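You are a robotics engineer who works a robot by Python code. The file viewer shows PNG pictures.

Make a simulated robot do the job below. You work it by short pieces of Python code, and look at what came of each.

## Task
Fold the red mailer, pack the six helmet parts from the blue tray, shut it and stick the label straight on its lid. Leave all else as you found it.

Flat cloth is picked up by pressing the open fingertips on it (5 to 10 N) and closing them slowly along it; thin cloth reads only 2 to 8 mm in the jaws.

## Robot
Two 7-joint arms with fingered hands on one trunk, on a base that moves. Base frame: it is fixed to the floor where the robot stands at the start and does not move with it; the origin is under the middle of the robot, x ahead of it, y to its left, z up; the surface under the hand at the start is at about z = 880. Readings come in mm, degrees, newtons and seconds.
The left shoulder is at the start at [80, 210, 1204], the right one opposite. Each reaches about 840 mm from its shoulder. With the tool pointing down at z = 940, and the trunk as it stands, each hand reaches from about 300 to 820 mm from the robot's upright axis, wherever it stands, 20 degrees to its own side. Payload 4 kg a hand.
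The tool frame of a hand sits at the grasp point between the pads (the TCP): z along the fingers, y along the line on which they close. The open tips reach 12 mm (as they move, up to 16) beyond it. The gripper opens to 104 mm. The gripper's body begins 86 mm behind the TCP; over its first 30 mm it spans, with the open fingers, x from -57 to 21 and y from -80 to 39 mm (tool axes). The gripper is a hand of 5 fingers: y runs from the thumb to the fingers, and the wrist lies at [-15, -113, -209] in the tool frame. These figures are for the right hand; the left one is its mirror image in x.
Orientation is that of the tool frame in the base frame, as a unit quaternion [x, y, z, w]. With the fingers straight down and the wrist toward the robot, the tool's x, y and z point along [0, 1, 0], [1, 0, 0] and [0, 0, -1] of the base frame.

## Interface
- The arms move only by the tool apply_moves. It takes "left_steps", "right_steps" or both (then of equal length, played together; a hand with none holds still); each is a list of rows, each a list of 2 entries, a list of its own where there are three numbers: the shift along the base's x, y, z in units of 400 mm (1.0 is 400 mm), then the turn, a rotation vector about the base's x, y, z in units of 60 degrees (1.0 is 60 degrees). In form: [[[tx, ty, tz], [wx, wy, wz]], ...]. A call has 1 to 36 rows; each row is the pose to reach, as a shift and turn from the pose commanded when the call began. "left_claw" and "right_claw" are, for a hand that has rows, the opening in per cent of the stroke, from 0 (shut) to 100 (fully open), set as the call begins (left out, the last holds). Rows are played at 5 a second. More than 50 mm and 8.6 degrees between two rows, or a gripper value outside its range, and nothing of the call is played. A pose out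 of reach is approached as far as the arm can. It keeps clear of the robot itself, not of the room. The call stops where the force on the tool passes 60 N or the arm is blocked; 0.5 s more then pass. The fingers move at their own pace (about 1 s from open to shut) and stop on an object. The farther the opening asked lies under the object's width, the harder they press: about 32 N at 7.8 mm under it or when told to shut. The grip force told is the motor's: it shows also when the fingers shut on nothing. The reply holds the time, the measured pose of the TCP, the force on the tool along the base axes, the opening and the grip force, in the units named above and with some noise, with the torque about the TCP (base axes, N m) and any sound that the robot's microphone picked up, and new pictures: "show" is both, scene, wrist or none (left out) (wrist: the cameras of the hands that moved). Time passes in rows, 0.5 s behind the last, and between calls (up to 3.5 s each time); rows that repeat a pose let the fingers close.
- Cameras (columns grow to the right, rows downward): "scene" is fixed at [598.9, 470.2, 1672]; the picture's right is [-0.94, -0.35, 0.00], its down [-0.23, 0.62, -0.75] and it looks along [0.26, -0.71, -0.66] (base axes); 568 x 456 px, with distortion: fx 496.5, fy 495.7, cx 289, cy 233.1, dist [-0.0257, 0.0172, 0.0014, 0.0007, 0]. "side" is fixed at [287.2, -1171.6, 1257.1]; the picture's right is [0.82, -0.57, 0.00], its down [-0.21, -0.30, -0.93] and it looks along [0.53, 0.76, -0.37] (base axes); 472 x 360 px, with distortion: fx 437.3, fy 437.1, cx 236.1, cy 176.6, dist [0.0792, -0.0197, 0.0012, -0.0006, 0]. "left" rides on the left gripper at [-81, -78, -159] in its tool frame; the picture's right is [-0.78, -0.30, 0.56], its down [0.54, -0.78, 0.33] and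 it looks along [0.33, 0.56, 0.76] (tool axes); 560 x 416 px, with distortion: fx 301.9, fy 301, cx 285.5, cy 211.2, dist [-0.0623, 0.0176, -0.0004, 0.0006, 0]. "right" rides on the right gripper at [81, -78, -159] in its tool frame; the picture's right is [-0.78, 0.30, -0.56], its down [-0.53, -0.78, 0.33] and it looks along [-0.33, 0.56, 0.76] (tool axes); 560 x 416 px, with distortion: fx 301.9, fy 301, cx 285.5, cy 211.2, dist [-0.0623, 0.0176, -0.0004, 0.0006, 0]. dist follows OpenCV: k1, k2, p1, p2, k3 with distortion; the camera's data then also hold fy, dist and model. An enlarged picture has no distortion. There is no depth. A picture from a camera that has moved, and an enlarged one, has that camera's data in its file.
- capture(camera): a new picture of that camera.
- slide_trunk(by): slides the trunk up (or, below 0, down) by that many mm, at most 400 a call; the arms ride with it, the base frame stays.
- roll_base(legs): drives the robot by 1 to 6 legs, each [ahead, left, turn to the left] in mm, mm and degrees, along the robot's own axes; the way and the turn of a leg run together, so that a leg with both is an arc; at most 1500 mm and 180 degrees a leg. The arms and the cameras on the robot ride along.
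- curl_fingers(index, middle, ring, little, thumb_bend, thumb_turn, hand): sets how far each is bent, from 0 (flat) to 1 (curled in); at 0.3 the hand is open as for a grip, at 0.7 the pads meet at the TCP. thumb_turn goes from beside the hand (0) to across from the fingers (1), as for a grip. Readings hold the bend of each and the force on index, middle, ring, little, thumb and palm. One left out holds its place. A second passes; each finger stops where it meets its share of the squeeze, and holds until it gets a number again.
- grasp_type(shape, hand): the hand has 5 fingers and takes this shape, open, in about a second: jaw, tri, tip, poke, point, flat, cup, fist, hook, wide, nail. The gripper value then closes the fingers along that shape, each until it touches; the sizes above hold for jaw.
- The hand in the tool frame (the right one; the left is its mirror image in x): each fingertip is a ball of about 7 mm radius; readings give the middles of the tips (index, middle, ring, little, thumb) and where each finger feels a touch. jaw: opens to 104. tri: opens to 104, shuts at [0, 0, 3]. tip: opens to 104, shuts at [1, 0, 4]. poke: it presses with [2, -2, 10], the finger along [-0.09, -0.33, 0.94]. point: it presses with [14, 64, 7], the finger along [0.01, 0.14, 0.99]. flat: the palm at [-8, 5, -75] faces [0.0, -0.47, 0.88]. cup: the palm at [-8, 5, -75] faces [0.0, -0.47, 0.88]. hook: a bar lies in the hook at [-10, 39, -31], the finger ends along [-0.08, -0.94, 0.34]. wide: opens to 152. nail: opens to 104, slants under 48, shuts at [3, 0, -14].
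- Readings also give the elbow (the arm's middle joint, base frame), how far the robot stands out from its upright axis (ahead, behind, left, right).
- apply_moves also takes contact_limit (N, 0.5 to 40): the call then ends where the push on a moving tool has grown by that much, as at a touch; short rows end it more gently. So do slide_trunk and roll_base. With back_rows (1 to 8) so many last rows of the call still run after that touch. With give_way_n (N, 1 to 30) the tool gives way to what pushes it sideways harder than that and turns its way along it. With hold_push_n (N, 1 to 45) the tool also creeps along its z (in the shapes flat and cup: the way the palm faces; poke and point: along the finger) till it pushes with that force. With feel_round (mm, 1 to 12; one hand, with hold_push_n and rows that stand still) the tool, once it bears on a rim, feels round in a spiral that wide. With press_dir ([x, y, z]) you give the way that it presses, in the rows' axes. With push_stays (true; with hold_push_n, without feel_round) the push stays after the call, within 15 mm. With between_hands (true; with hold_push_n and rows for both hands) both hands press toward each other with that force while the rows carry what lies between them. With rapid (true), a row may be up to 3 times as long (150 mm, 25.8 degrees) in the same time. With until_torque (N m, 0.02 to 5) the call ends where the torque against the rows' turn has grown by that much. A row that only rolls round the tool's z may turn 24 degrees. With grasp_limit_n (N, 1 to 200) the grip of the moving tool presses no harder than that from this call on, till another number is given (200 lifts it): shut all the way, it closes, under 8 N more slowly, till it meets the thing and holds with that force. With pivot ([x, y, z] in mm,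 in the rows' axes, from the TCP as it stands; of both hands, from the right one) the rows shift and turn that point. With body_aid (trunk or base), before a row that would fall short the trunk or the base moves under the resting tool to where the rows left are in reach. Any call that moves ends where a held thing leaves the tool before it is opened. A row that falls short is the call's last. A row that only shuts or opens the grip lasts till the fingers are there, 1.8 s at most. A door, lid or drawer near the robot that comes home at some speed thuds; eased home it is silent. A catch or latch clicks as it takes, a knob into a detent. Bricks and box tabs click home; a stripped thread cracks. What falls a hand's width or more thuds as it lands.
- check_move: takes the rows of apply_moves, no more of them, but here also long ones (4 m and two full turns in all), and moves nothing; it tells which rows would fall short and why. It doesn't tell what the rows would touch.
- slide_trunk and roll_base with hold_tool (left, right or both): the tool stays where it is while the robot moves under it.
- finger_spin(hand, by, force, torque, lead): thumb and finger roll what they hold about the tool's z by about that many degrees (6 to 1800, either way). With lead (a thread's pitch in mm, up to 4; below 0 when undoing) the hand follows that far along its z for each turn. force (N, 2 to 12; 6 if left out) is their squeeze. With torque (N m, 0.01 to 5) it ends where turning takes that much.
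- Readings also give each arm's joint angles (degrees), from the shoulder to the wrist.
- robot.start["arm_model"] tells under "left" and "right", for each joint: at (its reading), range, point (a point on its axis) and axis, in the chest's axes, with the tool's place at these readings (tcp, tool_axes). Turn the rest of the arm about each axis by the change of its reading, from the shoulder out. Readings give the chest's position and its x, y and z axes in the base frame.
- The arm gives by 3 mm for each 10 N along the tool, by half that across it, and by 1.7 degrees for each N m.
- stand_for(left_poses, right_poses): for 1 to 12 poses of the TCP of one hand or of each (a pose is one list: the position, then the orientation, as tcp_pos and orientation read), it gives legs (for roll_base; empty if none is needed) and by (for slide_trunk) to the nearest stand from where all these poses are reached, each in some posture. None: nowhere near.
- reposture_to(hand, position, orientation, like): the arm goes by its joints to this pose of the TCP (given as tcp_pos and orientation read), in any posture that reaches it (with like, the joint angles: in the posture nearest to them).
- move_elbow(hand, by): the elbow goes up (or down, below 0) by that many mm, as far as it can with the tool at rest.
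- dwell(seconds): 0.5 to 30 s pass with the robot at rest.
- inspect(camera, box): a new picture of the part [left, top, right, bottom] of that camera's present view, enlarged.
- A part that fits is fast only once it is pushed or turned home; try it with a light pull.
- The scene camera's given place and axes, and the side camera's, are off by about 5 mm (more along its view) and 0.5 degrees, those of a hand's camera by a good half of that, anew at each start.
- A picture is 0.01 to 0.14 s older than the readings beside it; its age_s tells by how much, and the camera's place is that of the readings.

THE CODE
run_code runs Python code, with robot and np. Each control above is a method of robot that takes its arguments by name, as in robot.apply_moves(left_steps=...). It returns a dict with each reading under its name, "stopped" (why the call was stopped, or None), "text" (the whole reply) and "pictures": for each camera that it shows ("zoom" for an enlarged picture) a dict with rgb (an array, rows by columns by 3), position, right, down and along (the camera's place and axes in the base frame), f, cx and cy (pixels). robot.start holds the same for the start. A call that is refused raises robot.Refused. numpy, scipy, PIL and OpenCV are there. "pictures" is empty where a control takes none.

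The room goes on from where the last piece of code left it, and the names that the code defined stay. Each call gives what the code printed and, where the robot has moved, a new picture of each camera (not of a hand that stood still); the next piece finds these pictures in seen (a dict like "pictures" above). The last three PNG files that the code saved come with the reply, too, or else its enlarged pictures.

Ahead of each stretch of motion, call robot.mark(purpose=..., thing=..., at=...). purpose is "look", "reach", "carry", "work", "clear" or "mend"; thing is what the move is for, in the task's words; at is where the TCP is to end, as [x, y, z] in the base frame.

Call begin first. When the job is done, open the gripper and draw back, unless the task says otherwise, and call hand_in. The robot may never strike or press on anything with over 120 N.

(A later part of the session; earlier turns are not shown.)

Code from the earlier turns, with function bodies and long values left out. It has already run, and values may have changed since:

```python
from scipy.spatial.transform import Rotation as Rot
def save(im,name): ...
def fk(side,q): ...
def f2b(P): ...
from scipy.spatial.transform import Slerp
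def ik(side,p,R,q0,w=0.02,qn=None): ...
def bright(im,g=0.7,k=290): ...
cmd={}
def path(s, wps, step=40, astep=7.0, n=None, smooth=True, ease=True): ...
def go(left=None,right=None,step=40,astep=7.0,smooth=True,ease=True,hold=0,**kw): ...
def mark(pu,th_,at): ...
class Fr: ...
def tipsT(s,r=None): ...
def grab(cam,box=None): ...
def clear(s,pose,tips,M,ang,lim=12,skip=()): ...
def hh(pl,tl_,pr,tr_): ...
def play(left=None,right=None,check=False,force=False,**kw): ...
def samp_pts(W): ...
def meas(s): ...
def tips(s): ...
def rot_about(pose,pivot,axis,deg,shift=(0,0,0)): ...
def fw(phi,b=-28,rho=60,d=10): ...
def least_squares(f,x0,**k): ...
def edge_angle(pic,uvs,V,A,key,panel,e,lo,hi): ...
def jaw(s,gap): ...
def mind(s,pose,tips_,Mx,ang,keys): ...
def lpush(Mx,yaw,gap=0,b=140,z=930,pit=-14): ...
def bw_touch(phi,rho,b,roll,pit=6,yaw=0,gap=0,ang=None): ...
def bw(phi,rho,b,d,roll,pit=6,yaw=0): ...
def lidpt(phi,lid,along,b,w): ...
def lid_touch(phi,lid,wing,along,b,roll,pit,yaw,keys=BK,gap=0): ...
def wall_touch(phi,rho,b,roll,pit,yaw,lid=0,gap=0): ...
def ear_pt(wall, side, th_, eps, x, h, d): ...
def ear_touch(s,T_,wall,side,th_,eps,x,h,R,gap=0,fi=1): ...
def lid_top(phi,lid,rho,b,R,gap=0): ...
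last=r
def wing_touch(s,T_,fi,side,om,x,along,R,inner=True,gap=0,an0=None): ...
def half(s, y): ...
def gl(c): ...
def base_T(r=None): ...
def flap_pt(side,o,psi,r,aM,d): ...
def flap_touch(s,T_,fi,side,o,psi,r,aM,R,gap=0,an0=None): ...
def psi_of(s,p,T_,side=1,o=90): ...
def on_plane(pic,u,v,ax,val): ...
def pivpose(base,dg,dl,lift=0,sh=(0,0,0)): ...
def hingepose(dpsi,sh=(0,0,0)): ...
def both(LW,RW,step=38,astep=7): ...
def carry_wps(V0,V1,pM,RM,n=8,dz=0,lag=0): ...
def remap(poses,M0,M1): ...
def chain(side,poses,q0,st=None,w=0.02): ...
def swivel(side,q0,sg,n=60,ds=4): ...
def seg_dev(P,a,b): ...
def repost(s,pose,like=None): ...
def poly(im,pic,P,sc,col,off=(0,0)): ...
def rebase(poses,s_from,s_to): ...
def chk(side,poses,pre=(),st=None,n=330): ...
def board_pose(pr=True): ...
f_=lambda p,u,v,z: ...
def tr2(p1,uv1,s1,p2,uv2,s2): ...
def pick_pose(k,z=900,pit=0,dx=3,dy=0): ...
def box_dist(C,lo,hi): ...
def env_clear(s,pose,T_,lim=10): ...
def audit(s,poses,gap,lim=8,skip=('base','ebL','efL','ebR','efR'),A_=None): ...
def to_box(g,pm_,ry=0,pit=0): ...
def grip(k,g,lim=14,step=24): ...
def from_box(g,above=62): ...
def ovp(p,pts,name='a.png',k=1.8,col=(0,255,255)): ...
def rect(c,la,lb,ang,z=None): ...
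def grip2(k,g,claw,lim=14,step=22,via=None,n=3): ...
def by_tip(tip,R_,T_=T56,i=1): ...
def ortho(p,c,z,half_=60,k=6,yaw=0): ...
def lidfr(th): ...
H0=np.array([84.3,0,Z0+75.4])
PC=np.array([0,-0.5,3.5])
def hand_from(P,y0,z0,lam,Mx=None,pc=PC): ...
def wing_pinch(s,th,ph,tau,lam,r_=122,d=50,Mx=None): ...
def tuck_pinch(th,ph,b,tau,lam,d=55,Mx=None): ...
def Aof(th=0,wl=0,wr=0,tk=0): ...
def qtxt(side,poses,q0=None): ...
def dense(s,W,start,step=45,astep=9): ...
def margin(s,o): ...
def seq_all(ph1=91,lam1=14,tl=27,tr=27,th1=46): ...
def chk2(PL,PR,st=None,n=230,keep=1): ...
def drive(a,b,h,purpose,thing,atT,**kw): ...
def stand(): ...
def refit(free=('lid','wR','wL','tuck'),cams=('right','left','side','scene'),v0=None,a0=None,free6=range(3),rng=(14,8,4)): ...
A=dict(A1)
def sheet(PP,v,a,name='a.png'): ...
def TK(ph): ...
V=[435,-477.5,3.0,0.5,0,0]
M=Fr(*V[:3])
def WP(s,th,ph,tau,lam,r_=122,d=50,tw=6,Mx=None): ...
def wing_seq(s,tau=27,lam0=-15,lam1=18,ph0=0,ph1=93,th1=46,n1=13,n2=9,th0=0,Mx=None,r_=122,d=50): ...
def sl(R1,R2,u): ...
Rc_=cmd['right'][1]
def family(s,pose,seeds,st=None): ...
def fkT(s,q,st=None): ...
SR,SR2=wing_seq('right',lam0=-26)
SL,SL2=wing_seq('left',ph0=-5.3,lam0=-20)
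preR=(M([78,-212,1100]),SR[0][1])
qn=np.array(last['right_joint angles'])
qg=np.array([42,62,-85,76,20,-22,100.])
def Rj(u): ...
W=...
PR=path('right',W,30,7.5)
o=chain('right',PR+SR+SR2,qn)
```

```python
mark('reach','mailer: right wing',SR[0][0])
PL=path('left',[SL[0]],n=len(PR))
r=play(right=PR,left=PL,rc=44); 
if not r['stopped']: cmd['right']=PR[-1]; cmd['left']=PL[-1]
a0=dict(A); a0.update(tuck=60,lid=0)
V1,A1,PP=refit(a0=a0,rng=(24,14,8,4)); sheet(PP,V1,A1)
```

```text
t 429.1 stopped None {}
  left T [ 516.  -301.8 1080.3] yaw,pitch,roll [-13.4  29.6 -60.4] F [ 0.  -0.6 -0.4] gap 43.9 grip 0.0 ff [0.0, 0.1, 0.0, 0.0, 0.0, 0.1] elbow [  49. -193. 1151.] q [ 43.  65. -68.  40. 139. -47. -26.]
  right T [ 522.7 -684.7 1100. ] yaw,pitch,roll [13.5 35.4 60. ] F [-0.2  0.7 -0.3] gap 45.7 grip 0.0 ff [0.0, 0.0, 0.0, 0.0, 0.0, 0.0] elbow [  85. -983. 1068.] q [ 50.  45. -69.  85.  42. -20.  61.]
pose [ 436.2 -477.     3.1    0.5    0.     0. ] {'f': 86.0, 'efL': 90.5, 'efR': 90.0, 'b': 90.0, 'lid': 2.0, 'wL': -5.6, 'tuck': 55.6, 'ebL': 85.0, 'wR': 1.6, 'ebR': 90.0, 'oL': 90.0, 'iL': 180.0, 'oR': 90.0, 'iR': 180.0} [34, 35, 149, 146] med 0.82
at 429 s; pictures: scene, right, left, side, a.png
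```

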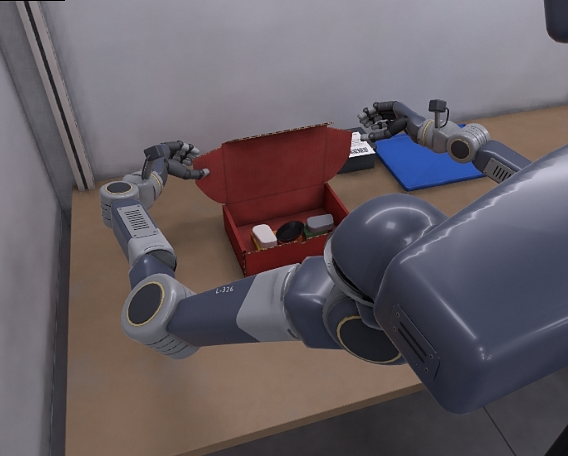

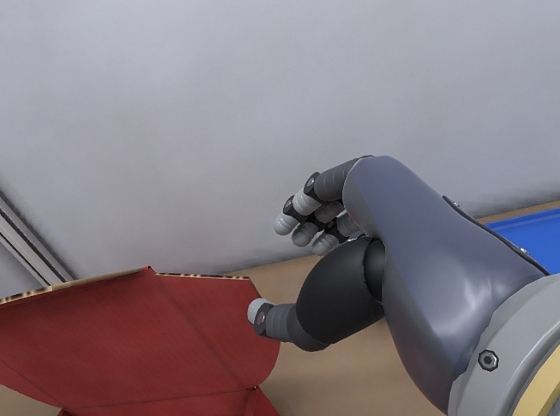

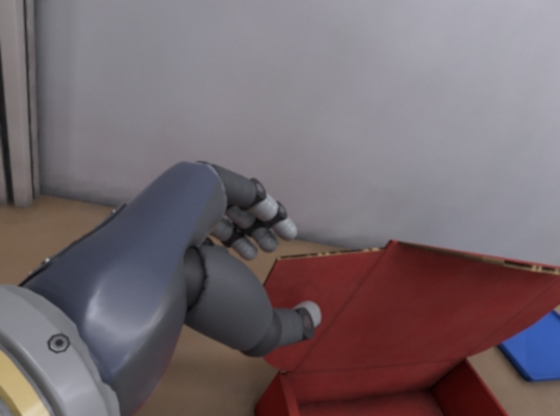

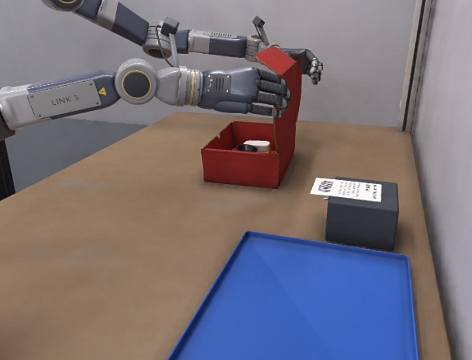

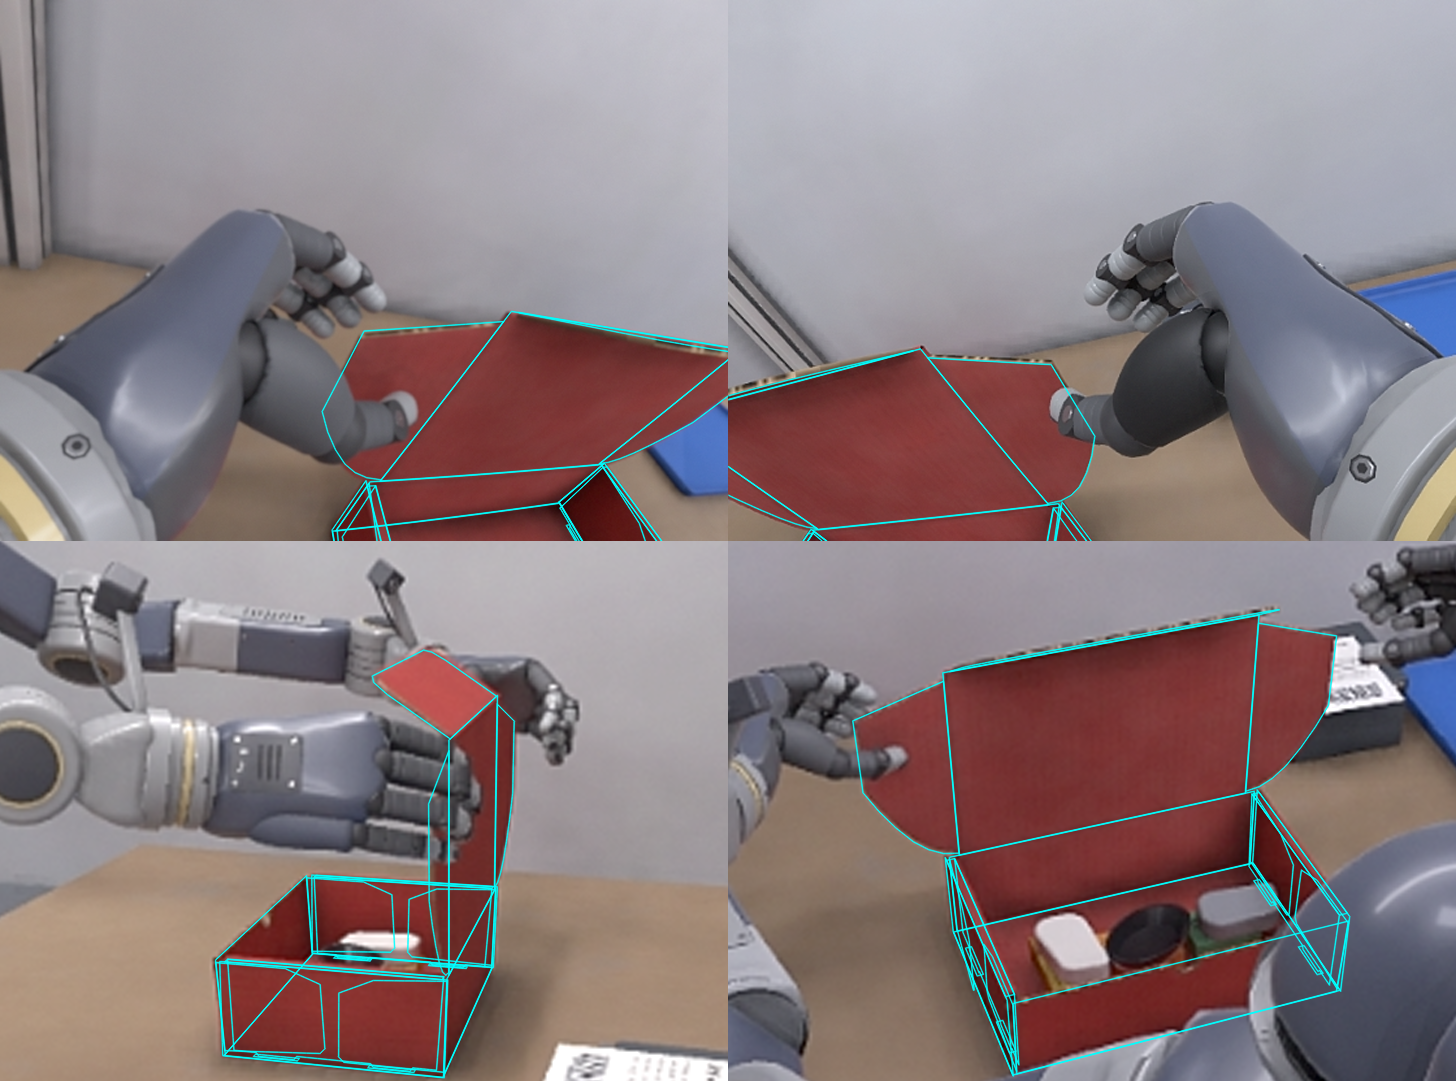

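```python
V=[436,-477,3.1,0.5,0,0]; M=Fr(*V[:3]); A.update(lid=2,tuck=55.6,wL=-5.6,wR=1.5)
def WQ(s,ph,th=2,lam0=None,lam1=18,ph1=93,**k):
    lam0=lam0 if lam0 is not None else (-24 if s=='right' else -22)
    return WP(s,th,ph,27,np.interp(ph,[0,25,ph1],[lam0,lam0+3,lam1]),**k)
mark('reach','mailer: both wings',WQ('right',1.5)[0])
r=go(right=[WQ('right',1.5)],left=[WQ('left',-4)],step=16)
r=play(right=[cmd['right']]*2,left=[cmd['left']]*2,rc=0,lc=0,grasp_limit_n=20)
print(r.get('right_touch'),r.get('left_touch'))
V1,A1,PP=refit(); sheet(PP,V1,A1)
```

```text
t 430.4 stopped None {}
  left T [ 509.  -302.3 1079.4] yaw,pitch,roll [-15.   35.1 -59.7] F [ 0.4  0.4 -0.5] gap 43.9 grip 0.1 ff [0.0, 0.1, 0.1, 0.0, 0.1, 0.0] elbow [  31. -195. 1135.] q [ 47.  62. -69.  48. 137. -41. -26.]
  right T [ 521.4 -646.3 1079.8] yaw,pitch,roll [16.  37.5 59.7] F [-0.4  0.  -0.1] gap 45.7 grip 0.0 ff [0.1, 0.0, 0.0, 0.0, 0.0, 0.1] elbow [  89. -951. 1047.] q [ 42.  40. -64.  82.  34. -18.  62.]
t 433.4 stopped None {}
  left T [ 508.9 -302.5 1079.3] yaw,pitch,roll [-15.5  35.3 -60. ] F [ 0.5 -0.7 -0.3] gap 0.0 grip 20.2 ff [15.6, 1.7, 1.3, 0.1, 19.2, 0.0] elbow [  29. -193. 1134.] q [ 46.  62. -68.  47. 137. -42. -26.]
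  right T [ 521.6 -646.  1079.7] yaw,pitch,roll [15.8 37.2 59.6] F [-0.3  2.1  0. ] gap 0.1 grip 20.0 ff [8.9, 5.7, 2.7, 0.0, 17.6, 0.0] elbow [  83. -953. 1049.] q [ 42.  40. -64.  82.  34. -18.  62.]
[[6.7, 3.6, 2.2], [-10.2, 1.4, 3.3], [-24.6, 0.2, -0.8], None, [0.6, -1.4, 4.6]] [[-8.0, -0.7, 4.0], [9.5, -4.0, 0.6], [26.4, -6.8, -1.4], None, [-0.1, -5.0, 3.7]]
pose [ 443.1 -476.     1.9    0.5    0.     0. ] {'f': 86.0, 'efL': 90.5, 'efR': 90.0, 'b': 90.0, 'lid': 3.0, 'wL': 7.9, 'tuck': 55.3, 'ebL': 85.0, 'wR': 4.6, 'ebR': 90.0, 'oL': 90.0, 'iL': 180.0, 'oR': 90.0, 'iR': 180.0} [40, 44, 159, 134] med 1.06
at 433 s; pictures: scene, right, left, side, a.png
```

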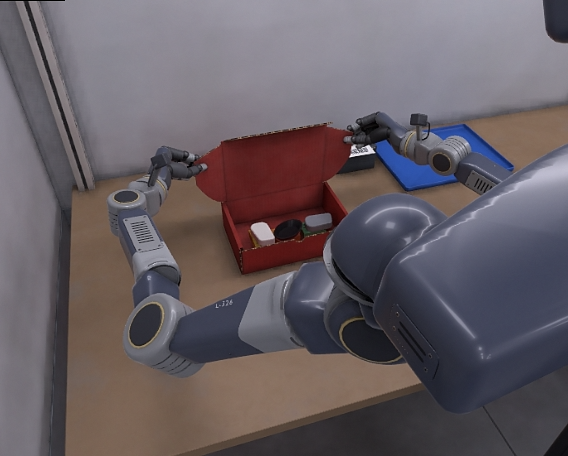

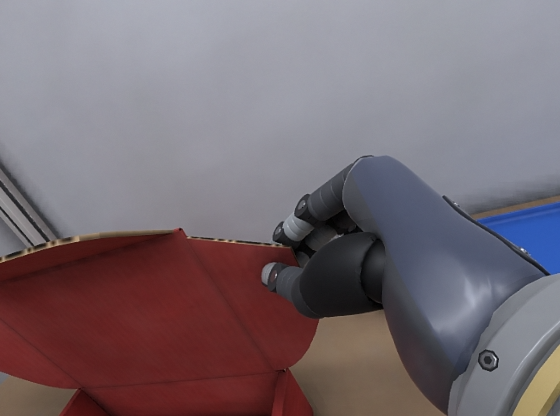

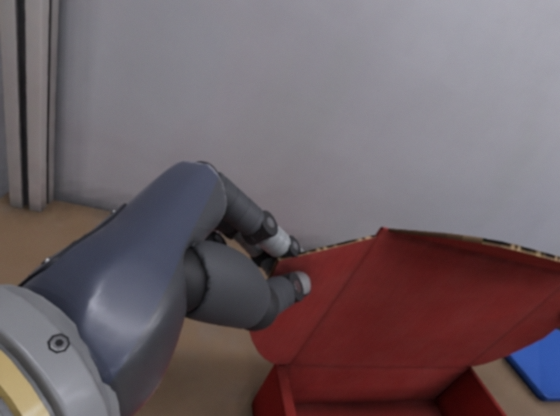

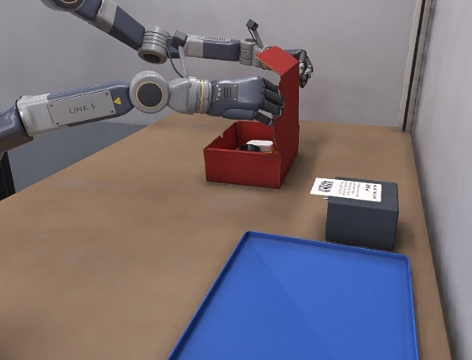

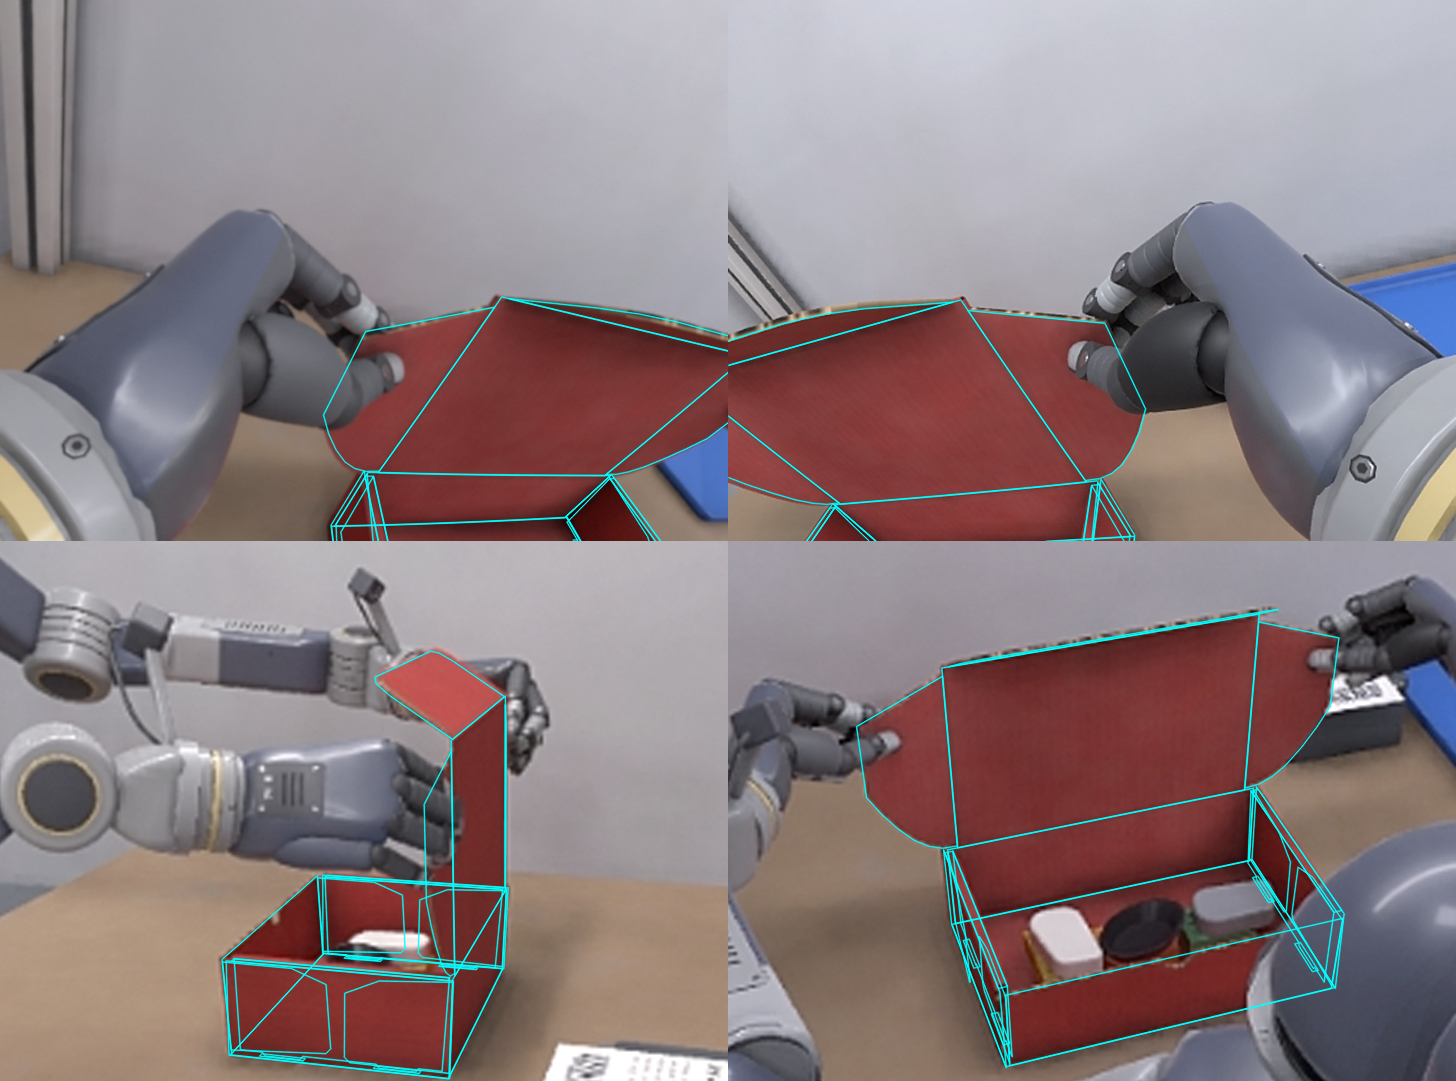

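```python
V=[442.5,-476,2.0,0.5,0,0]; M=Fr(*V[:3]); A.update(lid=3,wL=7.9,wR=4.6)
def rd(s,th,pose=None):
    pose=pose or cmd[s]; sg=1 if s=='left' else -1; er,nl=lidfr(th); X=M.inv(pose[0]+pose[1]@PC).ravel()-H0-[0,sg*120.1,0]
    return X@er,np.hypot(X[1],X@nl),np.degrees(np.arctan2(-X@nl,sg*X[1]))
RD={s:rd(s,3) for s in('left','right')}; print(RD,{s:rd(s,3,meas(s)) for s in RD})
def WQ(s,ph,th=3,lam1=18,ph1=93,dd=0):
    return WP(s,th,ph,27+th-3,np.interp(ph,[5,30,ph1],[-19,-19,lam1]),r_=RD[s][0],d=RD[s][1]+dd)
phs=(12,19,26,33,40,47,53,58)
PL=[WQ('left',p) for p in phs]; PR=[WQ('right',p) for p in phs]
print([np.degrees(Rot.from_matrix(P_[0][1]@cmd[s][1].T).magnitude()).round(1) for s,P_ in(('left',PL),('right',PR))])
mark('work','mailer: both wings',WQ('right',93)[0])
r=play(left=PL,right=PR); print(r.get('right_touch'),r.get('left_touch'))
if not r['stopped']: cmd['right']=PR[-1]; cmd['left']=PL[-1]
a0=dict(A); a0.update(wL=48,wR=48)
V1,A1,PP=refit(a0=a0,rng=(24,14,8,4)); sheet(PP,V1,A1)
```

```text
{'left': (np.float64(122.43393639886666), np.float64(50.84991445117225), np.float64(4.714679456371289)), 'right': (np.float64(122.17593864871792), np.float64(49.27377979372838), np.float64(2.85616182316556))} {'left': (np.float64(121.74325572066172), np.float64(48.08491131179288), np.float64(5.722725139711682)), 'right': (np.float64(122.10087446113378), np.float64(49.72231377044458), np.float64(4.373745338856818))}
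[np.float64(12.2), np.float64(7.4)]
Traceback (most recent call last):
  File "code235", line 12, in <module>
    r=play(left=PL,right=PR); print(r.get('right_touch'),r.get('left_touch'))
  File "code36", line 11, in play
    r=_play(left=left,right=right,**kw)
  File "code16", line 36, in play
    r=robot.apply_moves(**a,**kw)
Refused: row 1 steps farther than a row can; nothing moved
at 433 s; pictures: scene, side
```

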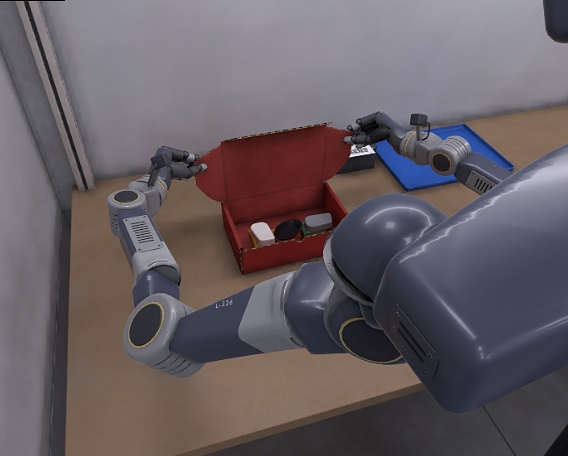

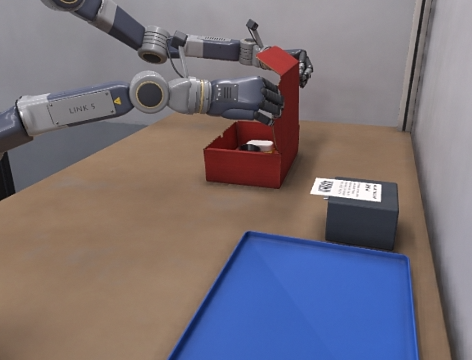

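```python
RD={'left':(122.2,50.0),'right':(122.2,49.5)}
phs=(7.5,13,19,26,33,40,47,53,58)
PL=[WQ('left',p) for p in phs]; PR=[WQ('right',p) for p in phs]
r=play(left=PL,right=PR); print(r.get('right_touch'),r.get('left_touch'))
if not r['stopped']: cmd['right']=PR[-1]; cmd['left']=PL[-1]
a0=dict(A); a0.update(wL=48,wR=48)
V1,A1,PP=refit(a0=a0,rng=(24,14,8,4)); sheet(PP,V1,A1)
```

```text
t 436.4 stopped None {}
  left T [ 469.3 -325.9 1078.7] yaw,pitch,roll [ 43.3  18.7 -64.5] F [0.6 3.4 0. ] gap 0.0 grip 20.1 ff [14.8, 3.3, 2.1, 0.0, 17.6, 0.0] elbow [ -31. -350. 1000.] q [ 26.  23. -27.  93.  -1. -38.  80.]
  right T [ 480.8 -627.  1079.1] yaw,pitch,roll [-38.7  19.4  64.3] F [-1.1 -3.3  0.9] gap 0.1 grip 19.8 ff [8.3, 7.2, 4.7, 0.0, 17.7, 0.0] elbow [  48. -818. 1002.] q [ -4.  24. -28.  92. -47. -61. 122.]
[[5.2, 2.5, 3.0], [-10.3, 1.8, 4.2], [-25.7, 1.3, 1.4], None, [-0.2, -0.6, 3.8]] [[-7.2, 0.0, 4.6], [10.5, -2.6, 2.8], [27.3, -4.7, -0.1], None, [0.6, -5.2, 3.8]]
pose [ 437.6 -472.9    1.6    0.5    0.     0. ] {'f': 86.0, 'efL': 90.5, 'efR': 90.0, 'b': 90.0, 'lid': 2.3, 'wL': 62.9, 'tuck': 55.3, 'ebL': 85.0, 'wR': 50.2, 'ebR': 90.0, 'oL': 90.0, 'iL': 180.0, 'oR': 90.0, 'iR': 180.0} [31, 28, 138, 84] med 0.95
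at 436 s; pictures: scene, right, left, side, a.png
```

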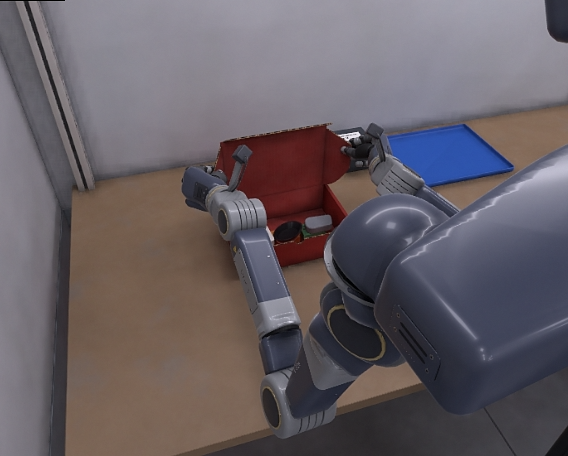

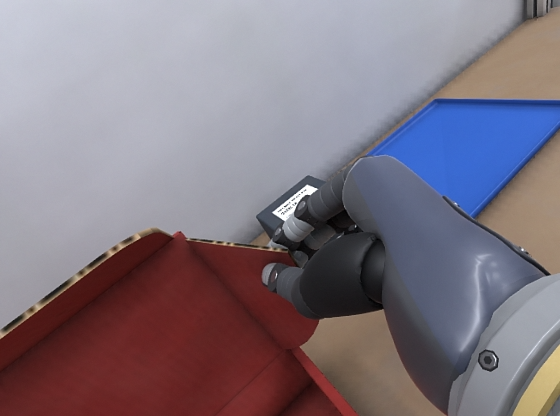

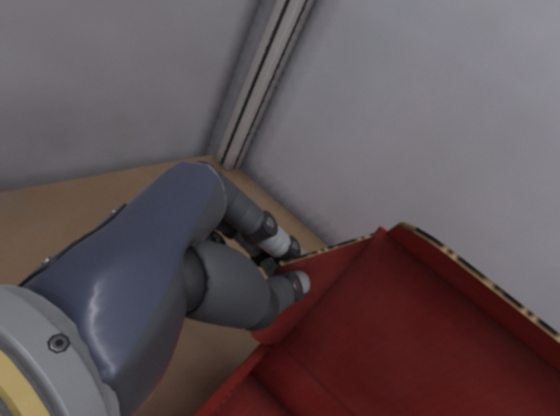

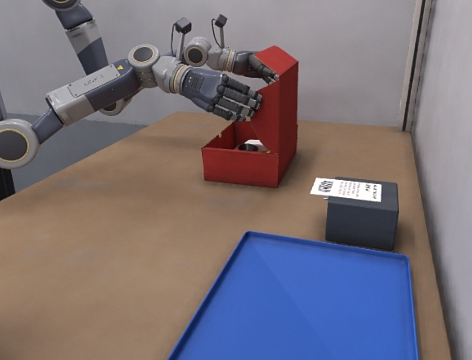

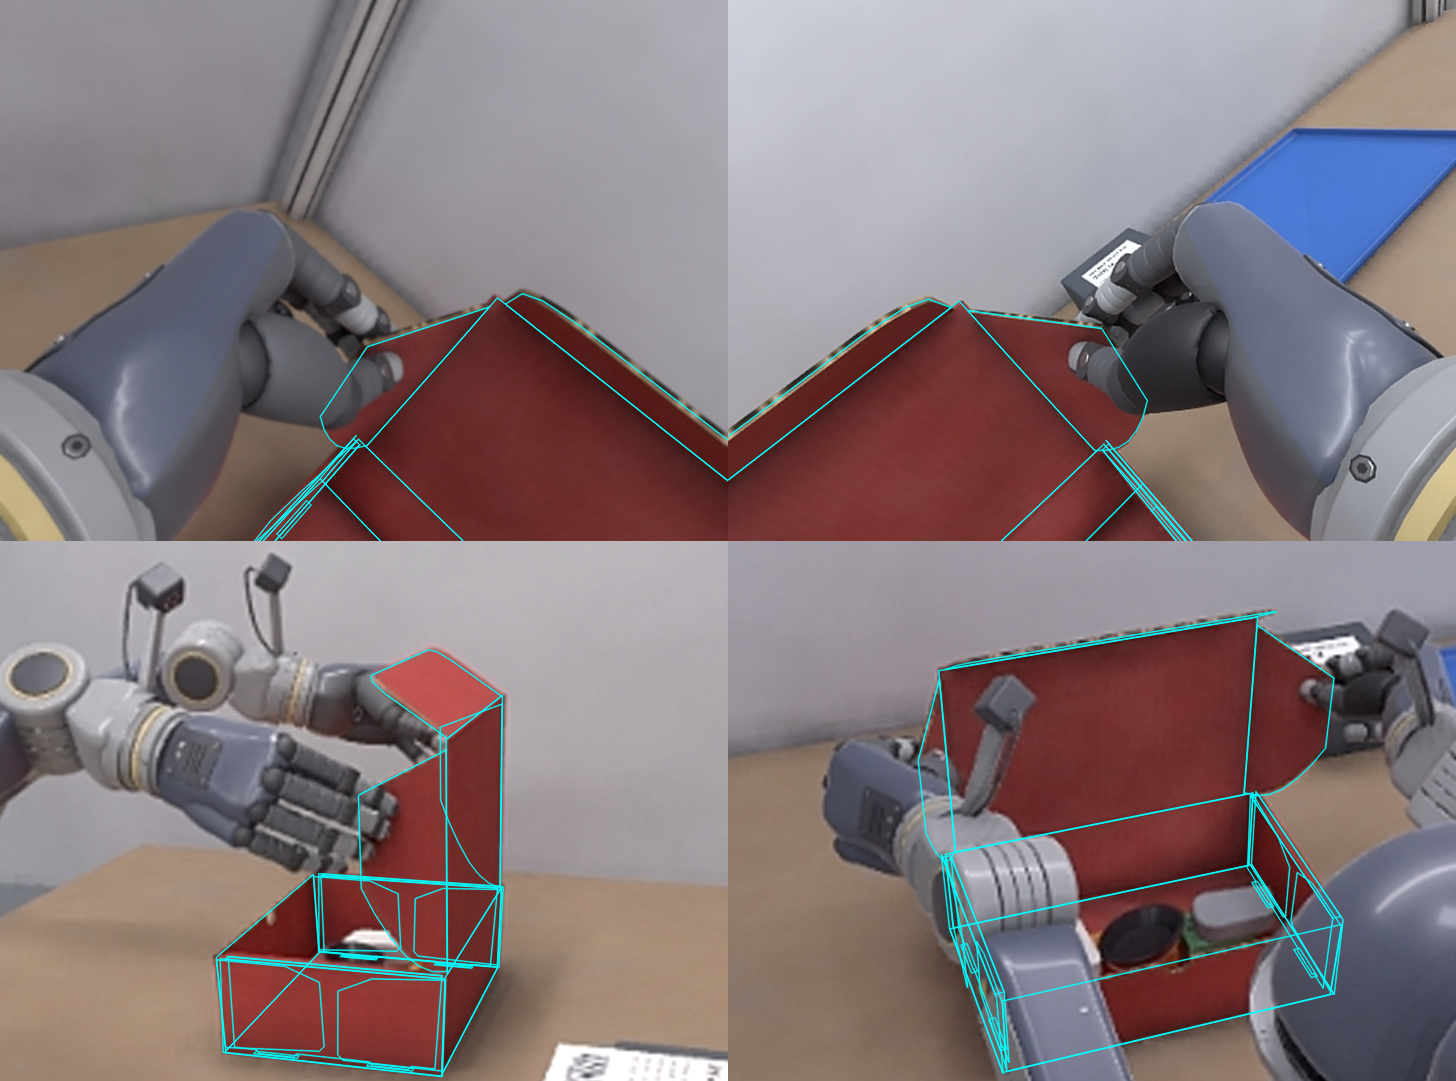

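```python
M_old=M
def Mb(u): return Fr(*(np.array([442.5,-476,2.0])*(1-u)+np.array([438.5,-471.5,1.7])*u))
def WQ(s,ph,th=3,lam1=19,ph1=95,dd=0,Mx=None):
    return WP(s,th,ph,27+th-3,np.interp(ph,[5,30,58,ph1],[-19,-19,-2.5,lam1]),r_=RD[s][0],d=RD[s][1]+dd,Mx=Mx)
phs=(64,71,78,85,91,95)
PL=[WQ('left',p,Mx=Mb(min(1,(i+1)/4))) for i,p in enumerate(phs)]; PR=[WQ('right',p,Mx=Mb(min(1,(i+1)/4))) for i,p in enumerate(phs)]
ths=np.linspace(3,48,10)[1:]
print(chk2(PL+[WQ('left',95,t,Mx=Mb(1)) for t in ths],PR+[WQ('right',95,t,Mx=Mb(1)) for t in ths]),hh(PL[-1],jaw('left',2),PR[-1],jaw('right',2)))
r=play(left=PL,right=PR); print(r.get('right_touch'),r.get('left_touch'))
if not r['stopped']: cmd['right']=PR[-1]; cmd['left']=PL[-1]
a0=dict(A1); a0.update(wL=93,wR=93)
V1,A1,PP=refit(v0=V1,a0=a0,rng=(14,8,4)); sheet(PP,V1,A1)
```

```text
every row is in reach wrist/wrist 48
t 437.9 stopped None {}
  left T [ 458.8 -352.1 1076.6] yaw,pitch,roll [ 82.5  -5.5 -67.5] F [-0.2  3.8  0.6] gap 0.0 grip 20.4 ff [16.0, 4.9, 3.8, 0.1, 20.6, 0.1] elbow [ -22. -377.  997.] q [  9.  22. -22.  96. -31. -56. 116.]
  right T [ 466.8 -592.2 1076.6] yaw,pitch,roll [-80.2  -6.5  67.4] F [ 0.5 -3.5  0.9] gap 0.1 grip 20.4 ff [10.6, 10.0, 1.2, 0.0, 18.8, 0.1] elbow [  86. -765. 1027.] q [-20.  34. -25.  79. -52. -85. 144.]
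[[6.9, 1.9, 4.8], [-14.2, 0.7, 6.0], [-25.2, -2.7, 0.4], None, [0.4, -2.9, 0.5]] [[-6.6, -1.5, 6.0], [10.5, -1.8, 3.1], [26.7, -3.2, 1.2], None, [0.3, -4.9, 1.3]]
pose [ 436.2 -474.8    2.7    0.5    0.     0. ] {'f': 86.0, 'efL': 90.5, 'efR': 90.0, 'b': 90.0, 'lid': 2.8, 'wL': 92.8, 'tuck': 55.7, 'ebL': 85.0, 'wR': 94.8, 'ebR': 90.0, 'oL': 90.0, 'iL': 180.0, 'oR': 90.0, 'iR': 180.0} [20, 25, 139, 111] med 0.99
at 438 s; pictures: scene, right, left, side, a.png
```

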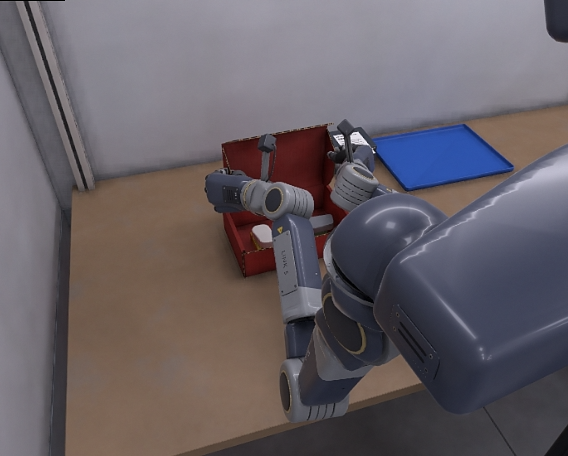

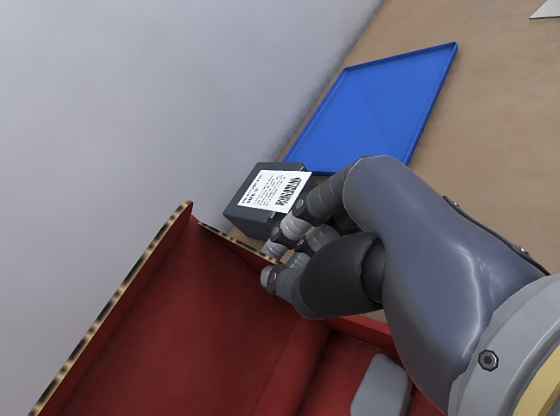

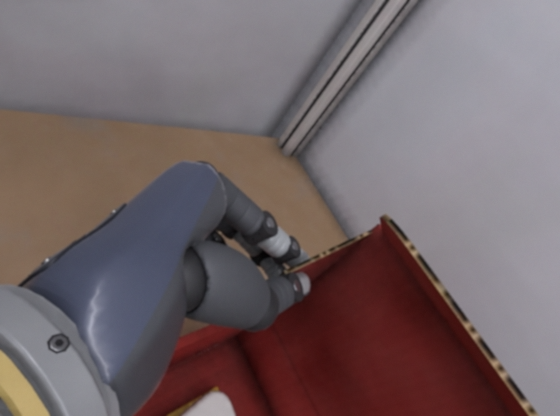

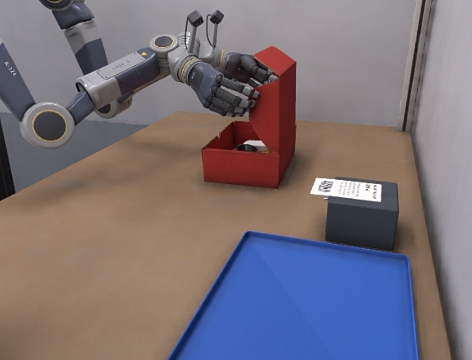

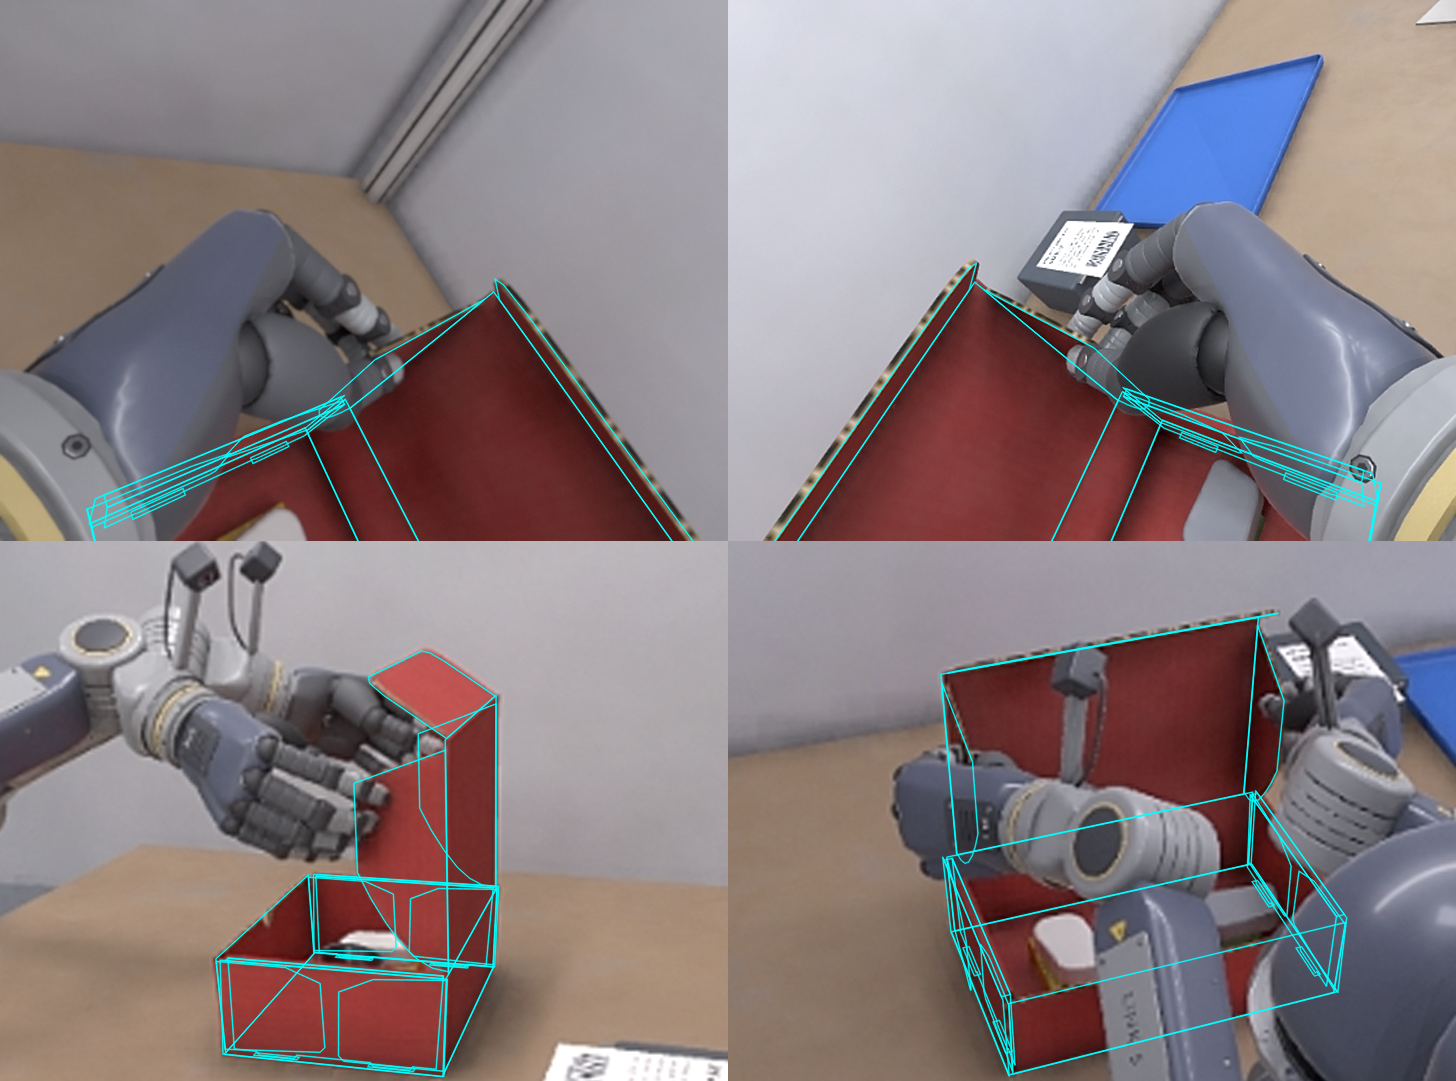

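```python
V=list(V1); A=dict(A1); M=Fr(*V[:3]); Mh=Mb(1)
TPS={s:np.array(last[s+'_fingertips']) for s in('left','right')}
for s in TPS: print(s,M.inv(tipsT(s)).round(0).tolist(),(cmd[s][0]-meas(s)[0]).round(1))
def lid_arc(s,dth,follow,Mx):
    p,R_=cmd[s]; piv=Mx(H0).ravel(); ax=-Mx.R[:,1]
    P0=p+R_@PC; P1=rot_about((P0,R_),piv,ax,dth)[0]; Rn=rot_about((P0,R_),piv,ax,dth*follow)[1]; return (P1-Rn@PC,Rn)
for dth in(38,42,45):
    for fo in(0,0.15,0.3):
        q=lid_arc('right',dth,fo,M); print(dth,fo,M.inv(q[0]).round(0),clear('right',q,TPS['right'],M,Aof(3+dth,94,94,55.6),14,skip=('wL','wR','efR','oR','iR')))
```

```text
left [[35.0, 123.0, 1082.0], [26.0, 124.0, 1065.0], [18.0, 125.0, 1051.0], [2.0, 130.0, 1042.0], [29.0, 111.0, 1076.0]] [ 1.4 -1.6  0.5]
right [[31.0, -124.0, 1082.0], [24.0, -124.0, 1065.0], [13.0, -123.0, 1053.0], [-1.0, -126.0, 1041.0], [26.0, -111.0, 1076.0]] [0.8 4.4 0.6]
38 0 [ -36. -114. 1018.] []
38 0.15 [ -36. -114. 1018.] []
38 0.3 [ -36. -114. 1017.] ['sR-litT 12', 'sR-lit 13']
42 0 [ -40. -114. 1009.] ['tuck-th 9', 'sR-litT 9', 'sR-lit 12']
42 0.15 [ -40. -114. 1009.] ['f-lit 12', 'sR-litT 6', 'sR-lit 8']
42 0.3 [ -40. -114. 1009.] ['f-lit 9', 'sR-litT 4', 'sR-lit 4']
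45 0 [ -42. -114. 1003.] ['f-lit 9', 'tuck-th 5', 'sR-litT 3', 'sR-lit 5']
45 0.15 [ -42. -114. 1003.] ['f-lit 5', 'sR-litT -0', 'sR-lit 1', 'sR-ringT 13']
45 0.3 [ -42. -114. 1002.] ['f-lit 3', 'sR-lit -3', 'sR-litT -3', 'sR-ring 12']
at 438 s; pictures: none, as the robot has not moved
```

```python
ds=(2,5,9,13,17,21,25,29,33,37,40,42)
PL=[lid_arc('left',d_,0.08,M) for d_ in ds]; PR=[lid_arc('right',d_,0.08,M) for d_ in ds]
mark('work','mailer: lid, wings into the side walls',PR[-1][0])
r=play(left=PL,right=PR,lc=0,rc=0,grasp_limit_n=14); print(r.get('right_touch'),r.get('left_touch'))
if not r['stopped']: cmd['right']=PR[-1]; cmd['left']=PL[-1]
a0=dict(A); a0.update(lid=44,wL=92,wR=92)
V1,A1,PP=refit(a0=a0,rng=(14,8,4)); sheet(PP,V1,A1)
```

```text
t 440.7 stopped None {}
  left T [ 393.1 -354.2 1012.5] yaw,pitch,roll [ 82.6  -5.4 -70.6] F [-0.8  4.7  0.1] gap 0.0 grip 14.6 ff [17.4, 1.9, 0.0, 0.1, 14.5, 0.0] elbow [-116. -407.  984.] q [ 11.   2. -21. 101. -43. -41. 124.]
  right T [ 401.8 -592.6 1012. ] yaw,pitch,roll [-79.2  -5.3  71.2] F [-1.2 -3.6  3.9] gap 0.1 grip 14.4 ff [11.1, 4.4, 0.1, 0.1, 12.5, 0.0] elbow [  30. -798.  996.] q [-20.  21. -31.  82. -62. -85. 158.]
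[[6.4, 2.9, 4.1], [-10.7, 0.5, 5.4], None, None, [-1.4, -1.6, -0.5]] [[-12.0, -2.3, 4.3], [11.2, -2.5, 3.2], None, None, [-2.2, -6.0, 1.9]]
pose [ 435.1 -480.3    1.9    0.5    0.     0. ] {'f': 86.0, 'efL': 90.5, 'efR': 90.0, 'b': 90.0, 'lid': 42.1, 'wL': 78.4, 'tuck': 51.8, 'ebL': 85.0, 'wR': 83.7, 'ebR': 90.0, 'oL': 90.0, 'iL': 180.0, 'oR': 90.0, 'iR': 180.0} [17, 18, 115, 54] med 1.54
at 441 s; pictures: scene, right, left, side, a.png
```

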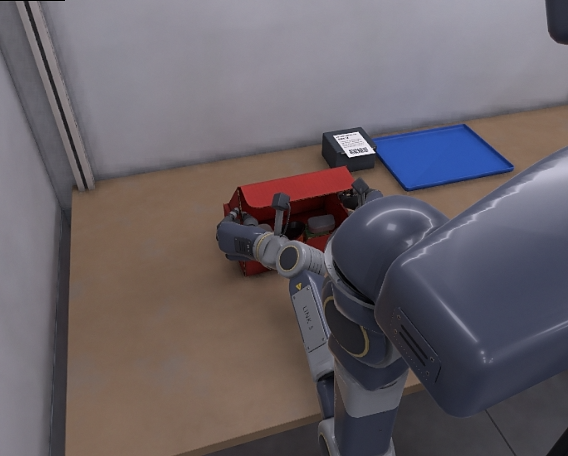

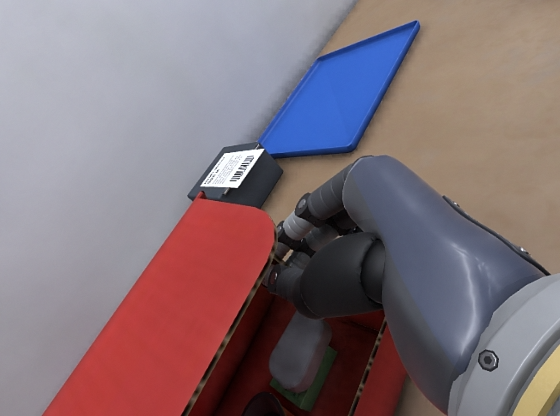

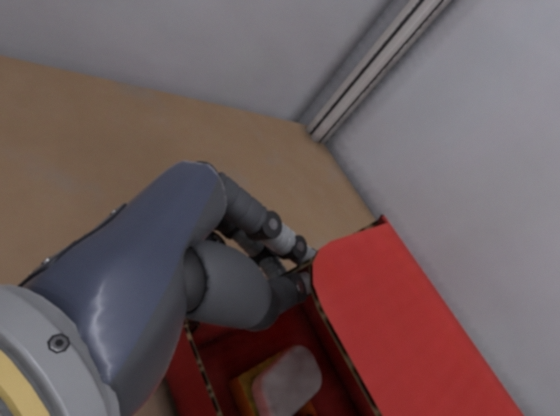

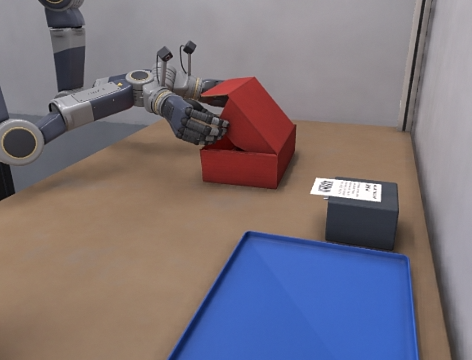

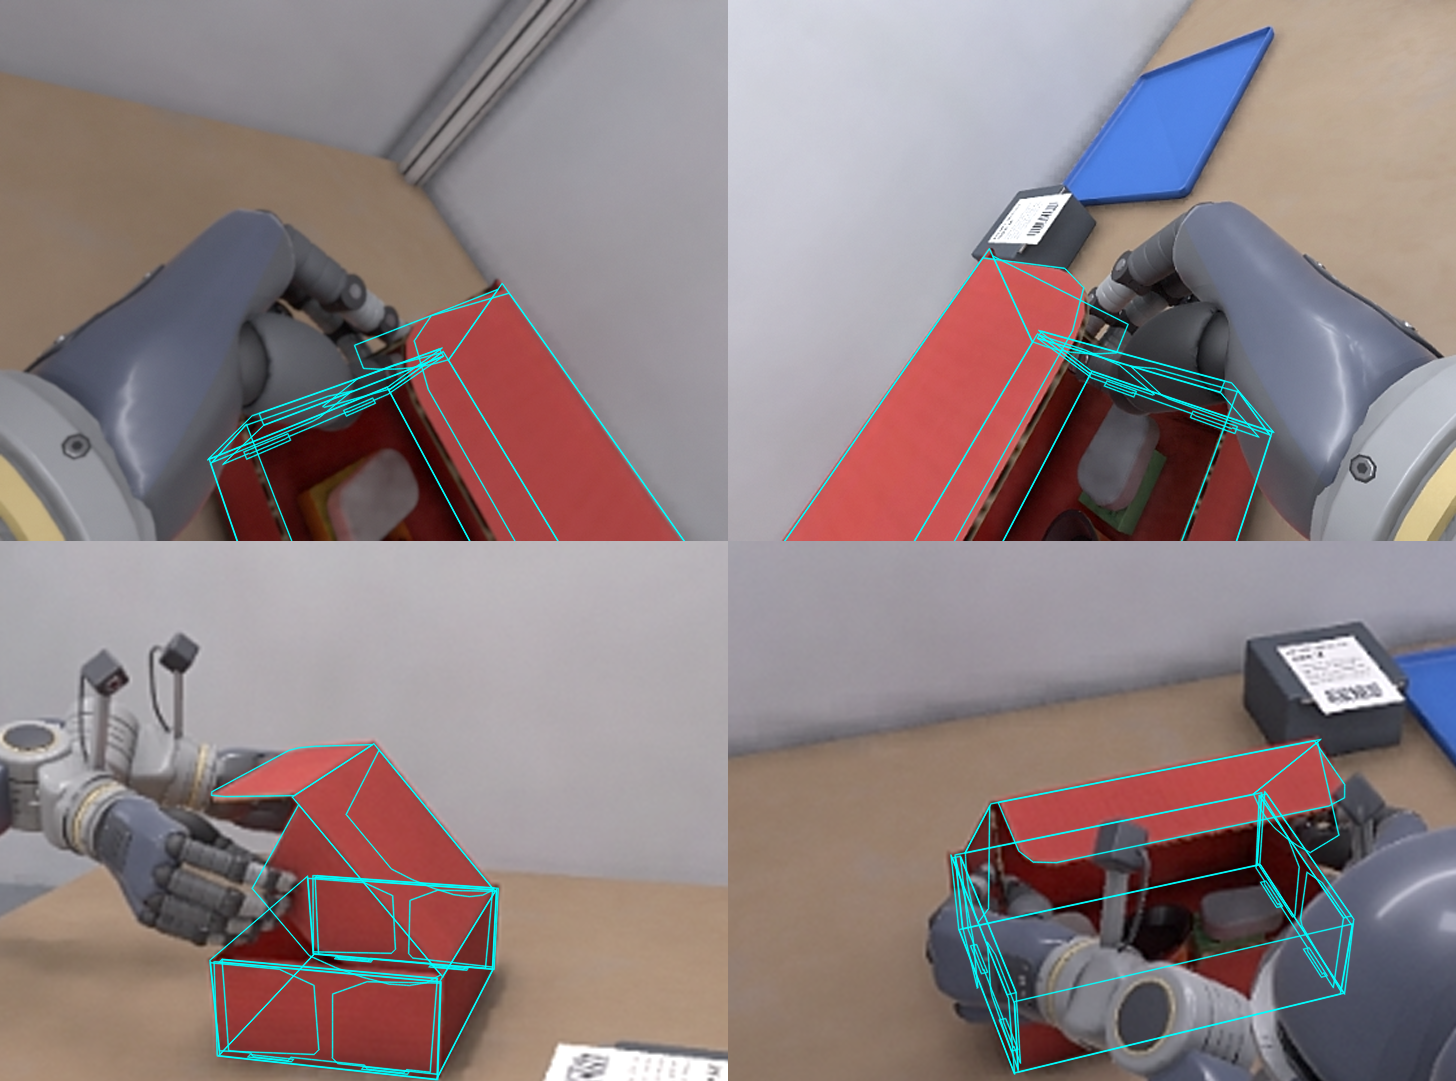

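```python
z1=grab('side',[190,70,310,190]); z2=grab('scene',[210,160,290,260]); z3=grab('scene',[310,155,390,235])
save(bright(z1['rgb']),'a.png'); save(bright(z2['rgb']),'b.png'); save(bright(z3['rgb']),'c.png')
print(r['left_mean force'] if 'left_mean force' in r else '', M.inv(tipsT('right')).round(0),M.inv(tipsT('left')).round(0))
```

```text
[[ -34. -122. 1015.]
 [ -39. -120.  999.]
 [ -48. -120.  986.]
 [ -64. -123.  975.]
 [ -39. -108. 1011.]] [[ -30.  123. 1021.]
 [ -39.  125. 1000.]
 [ -47.  123.  987.]
 [ -62.  130.  976.]
 [ -36.  111. 1015.]]
at 441 s; pictures: a.png, b.png, c.png
```

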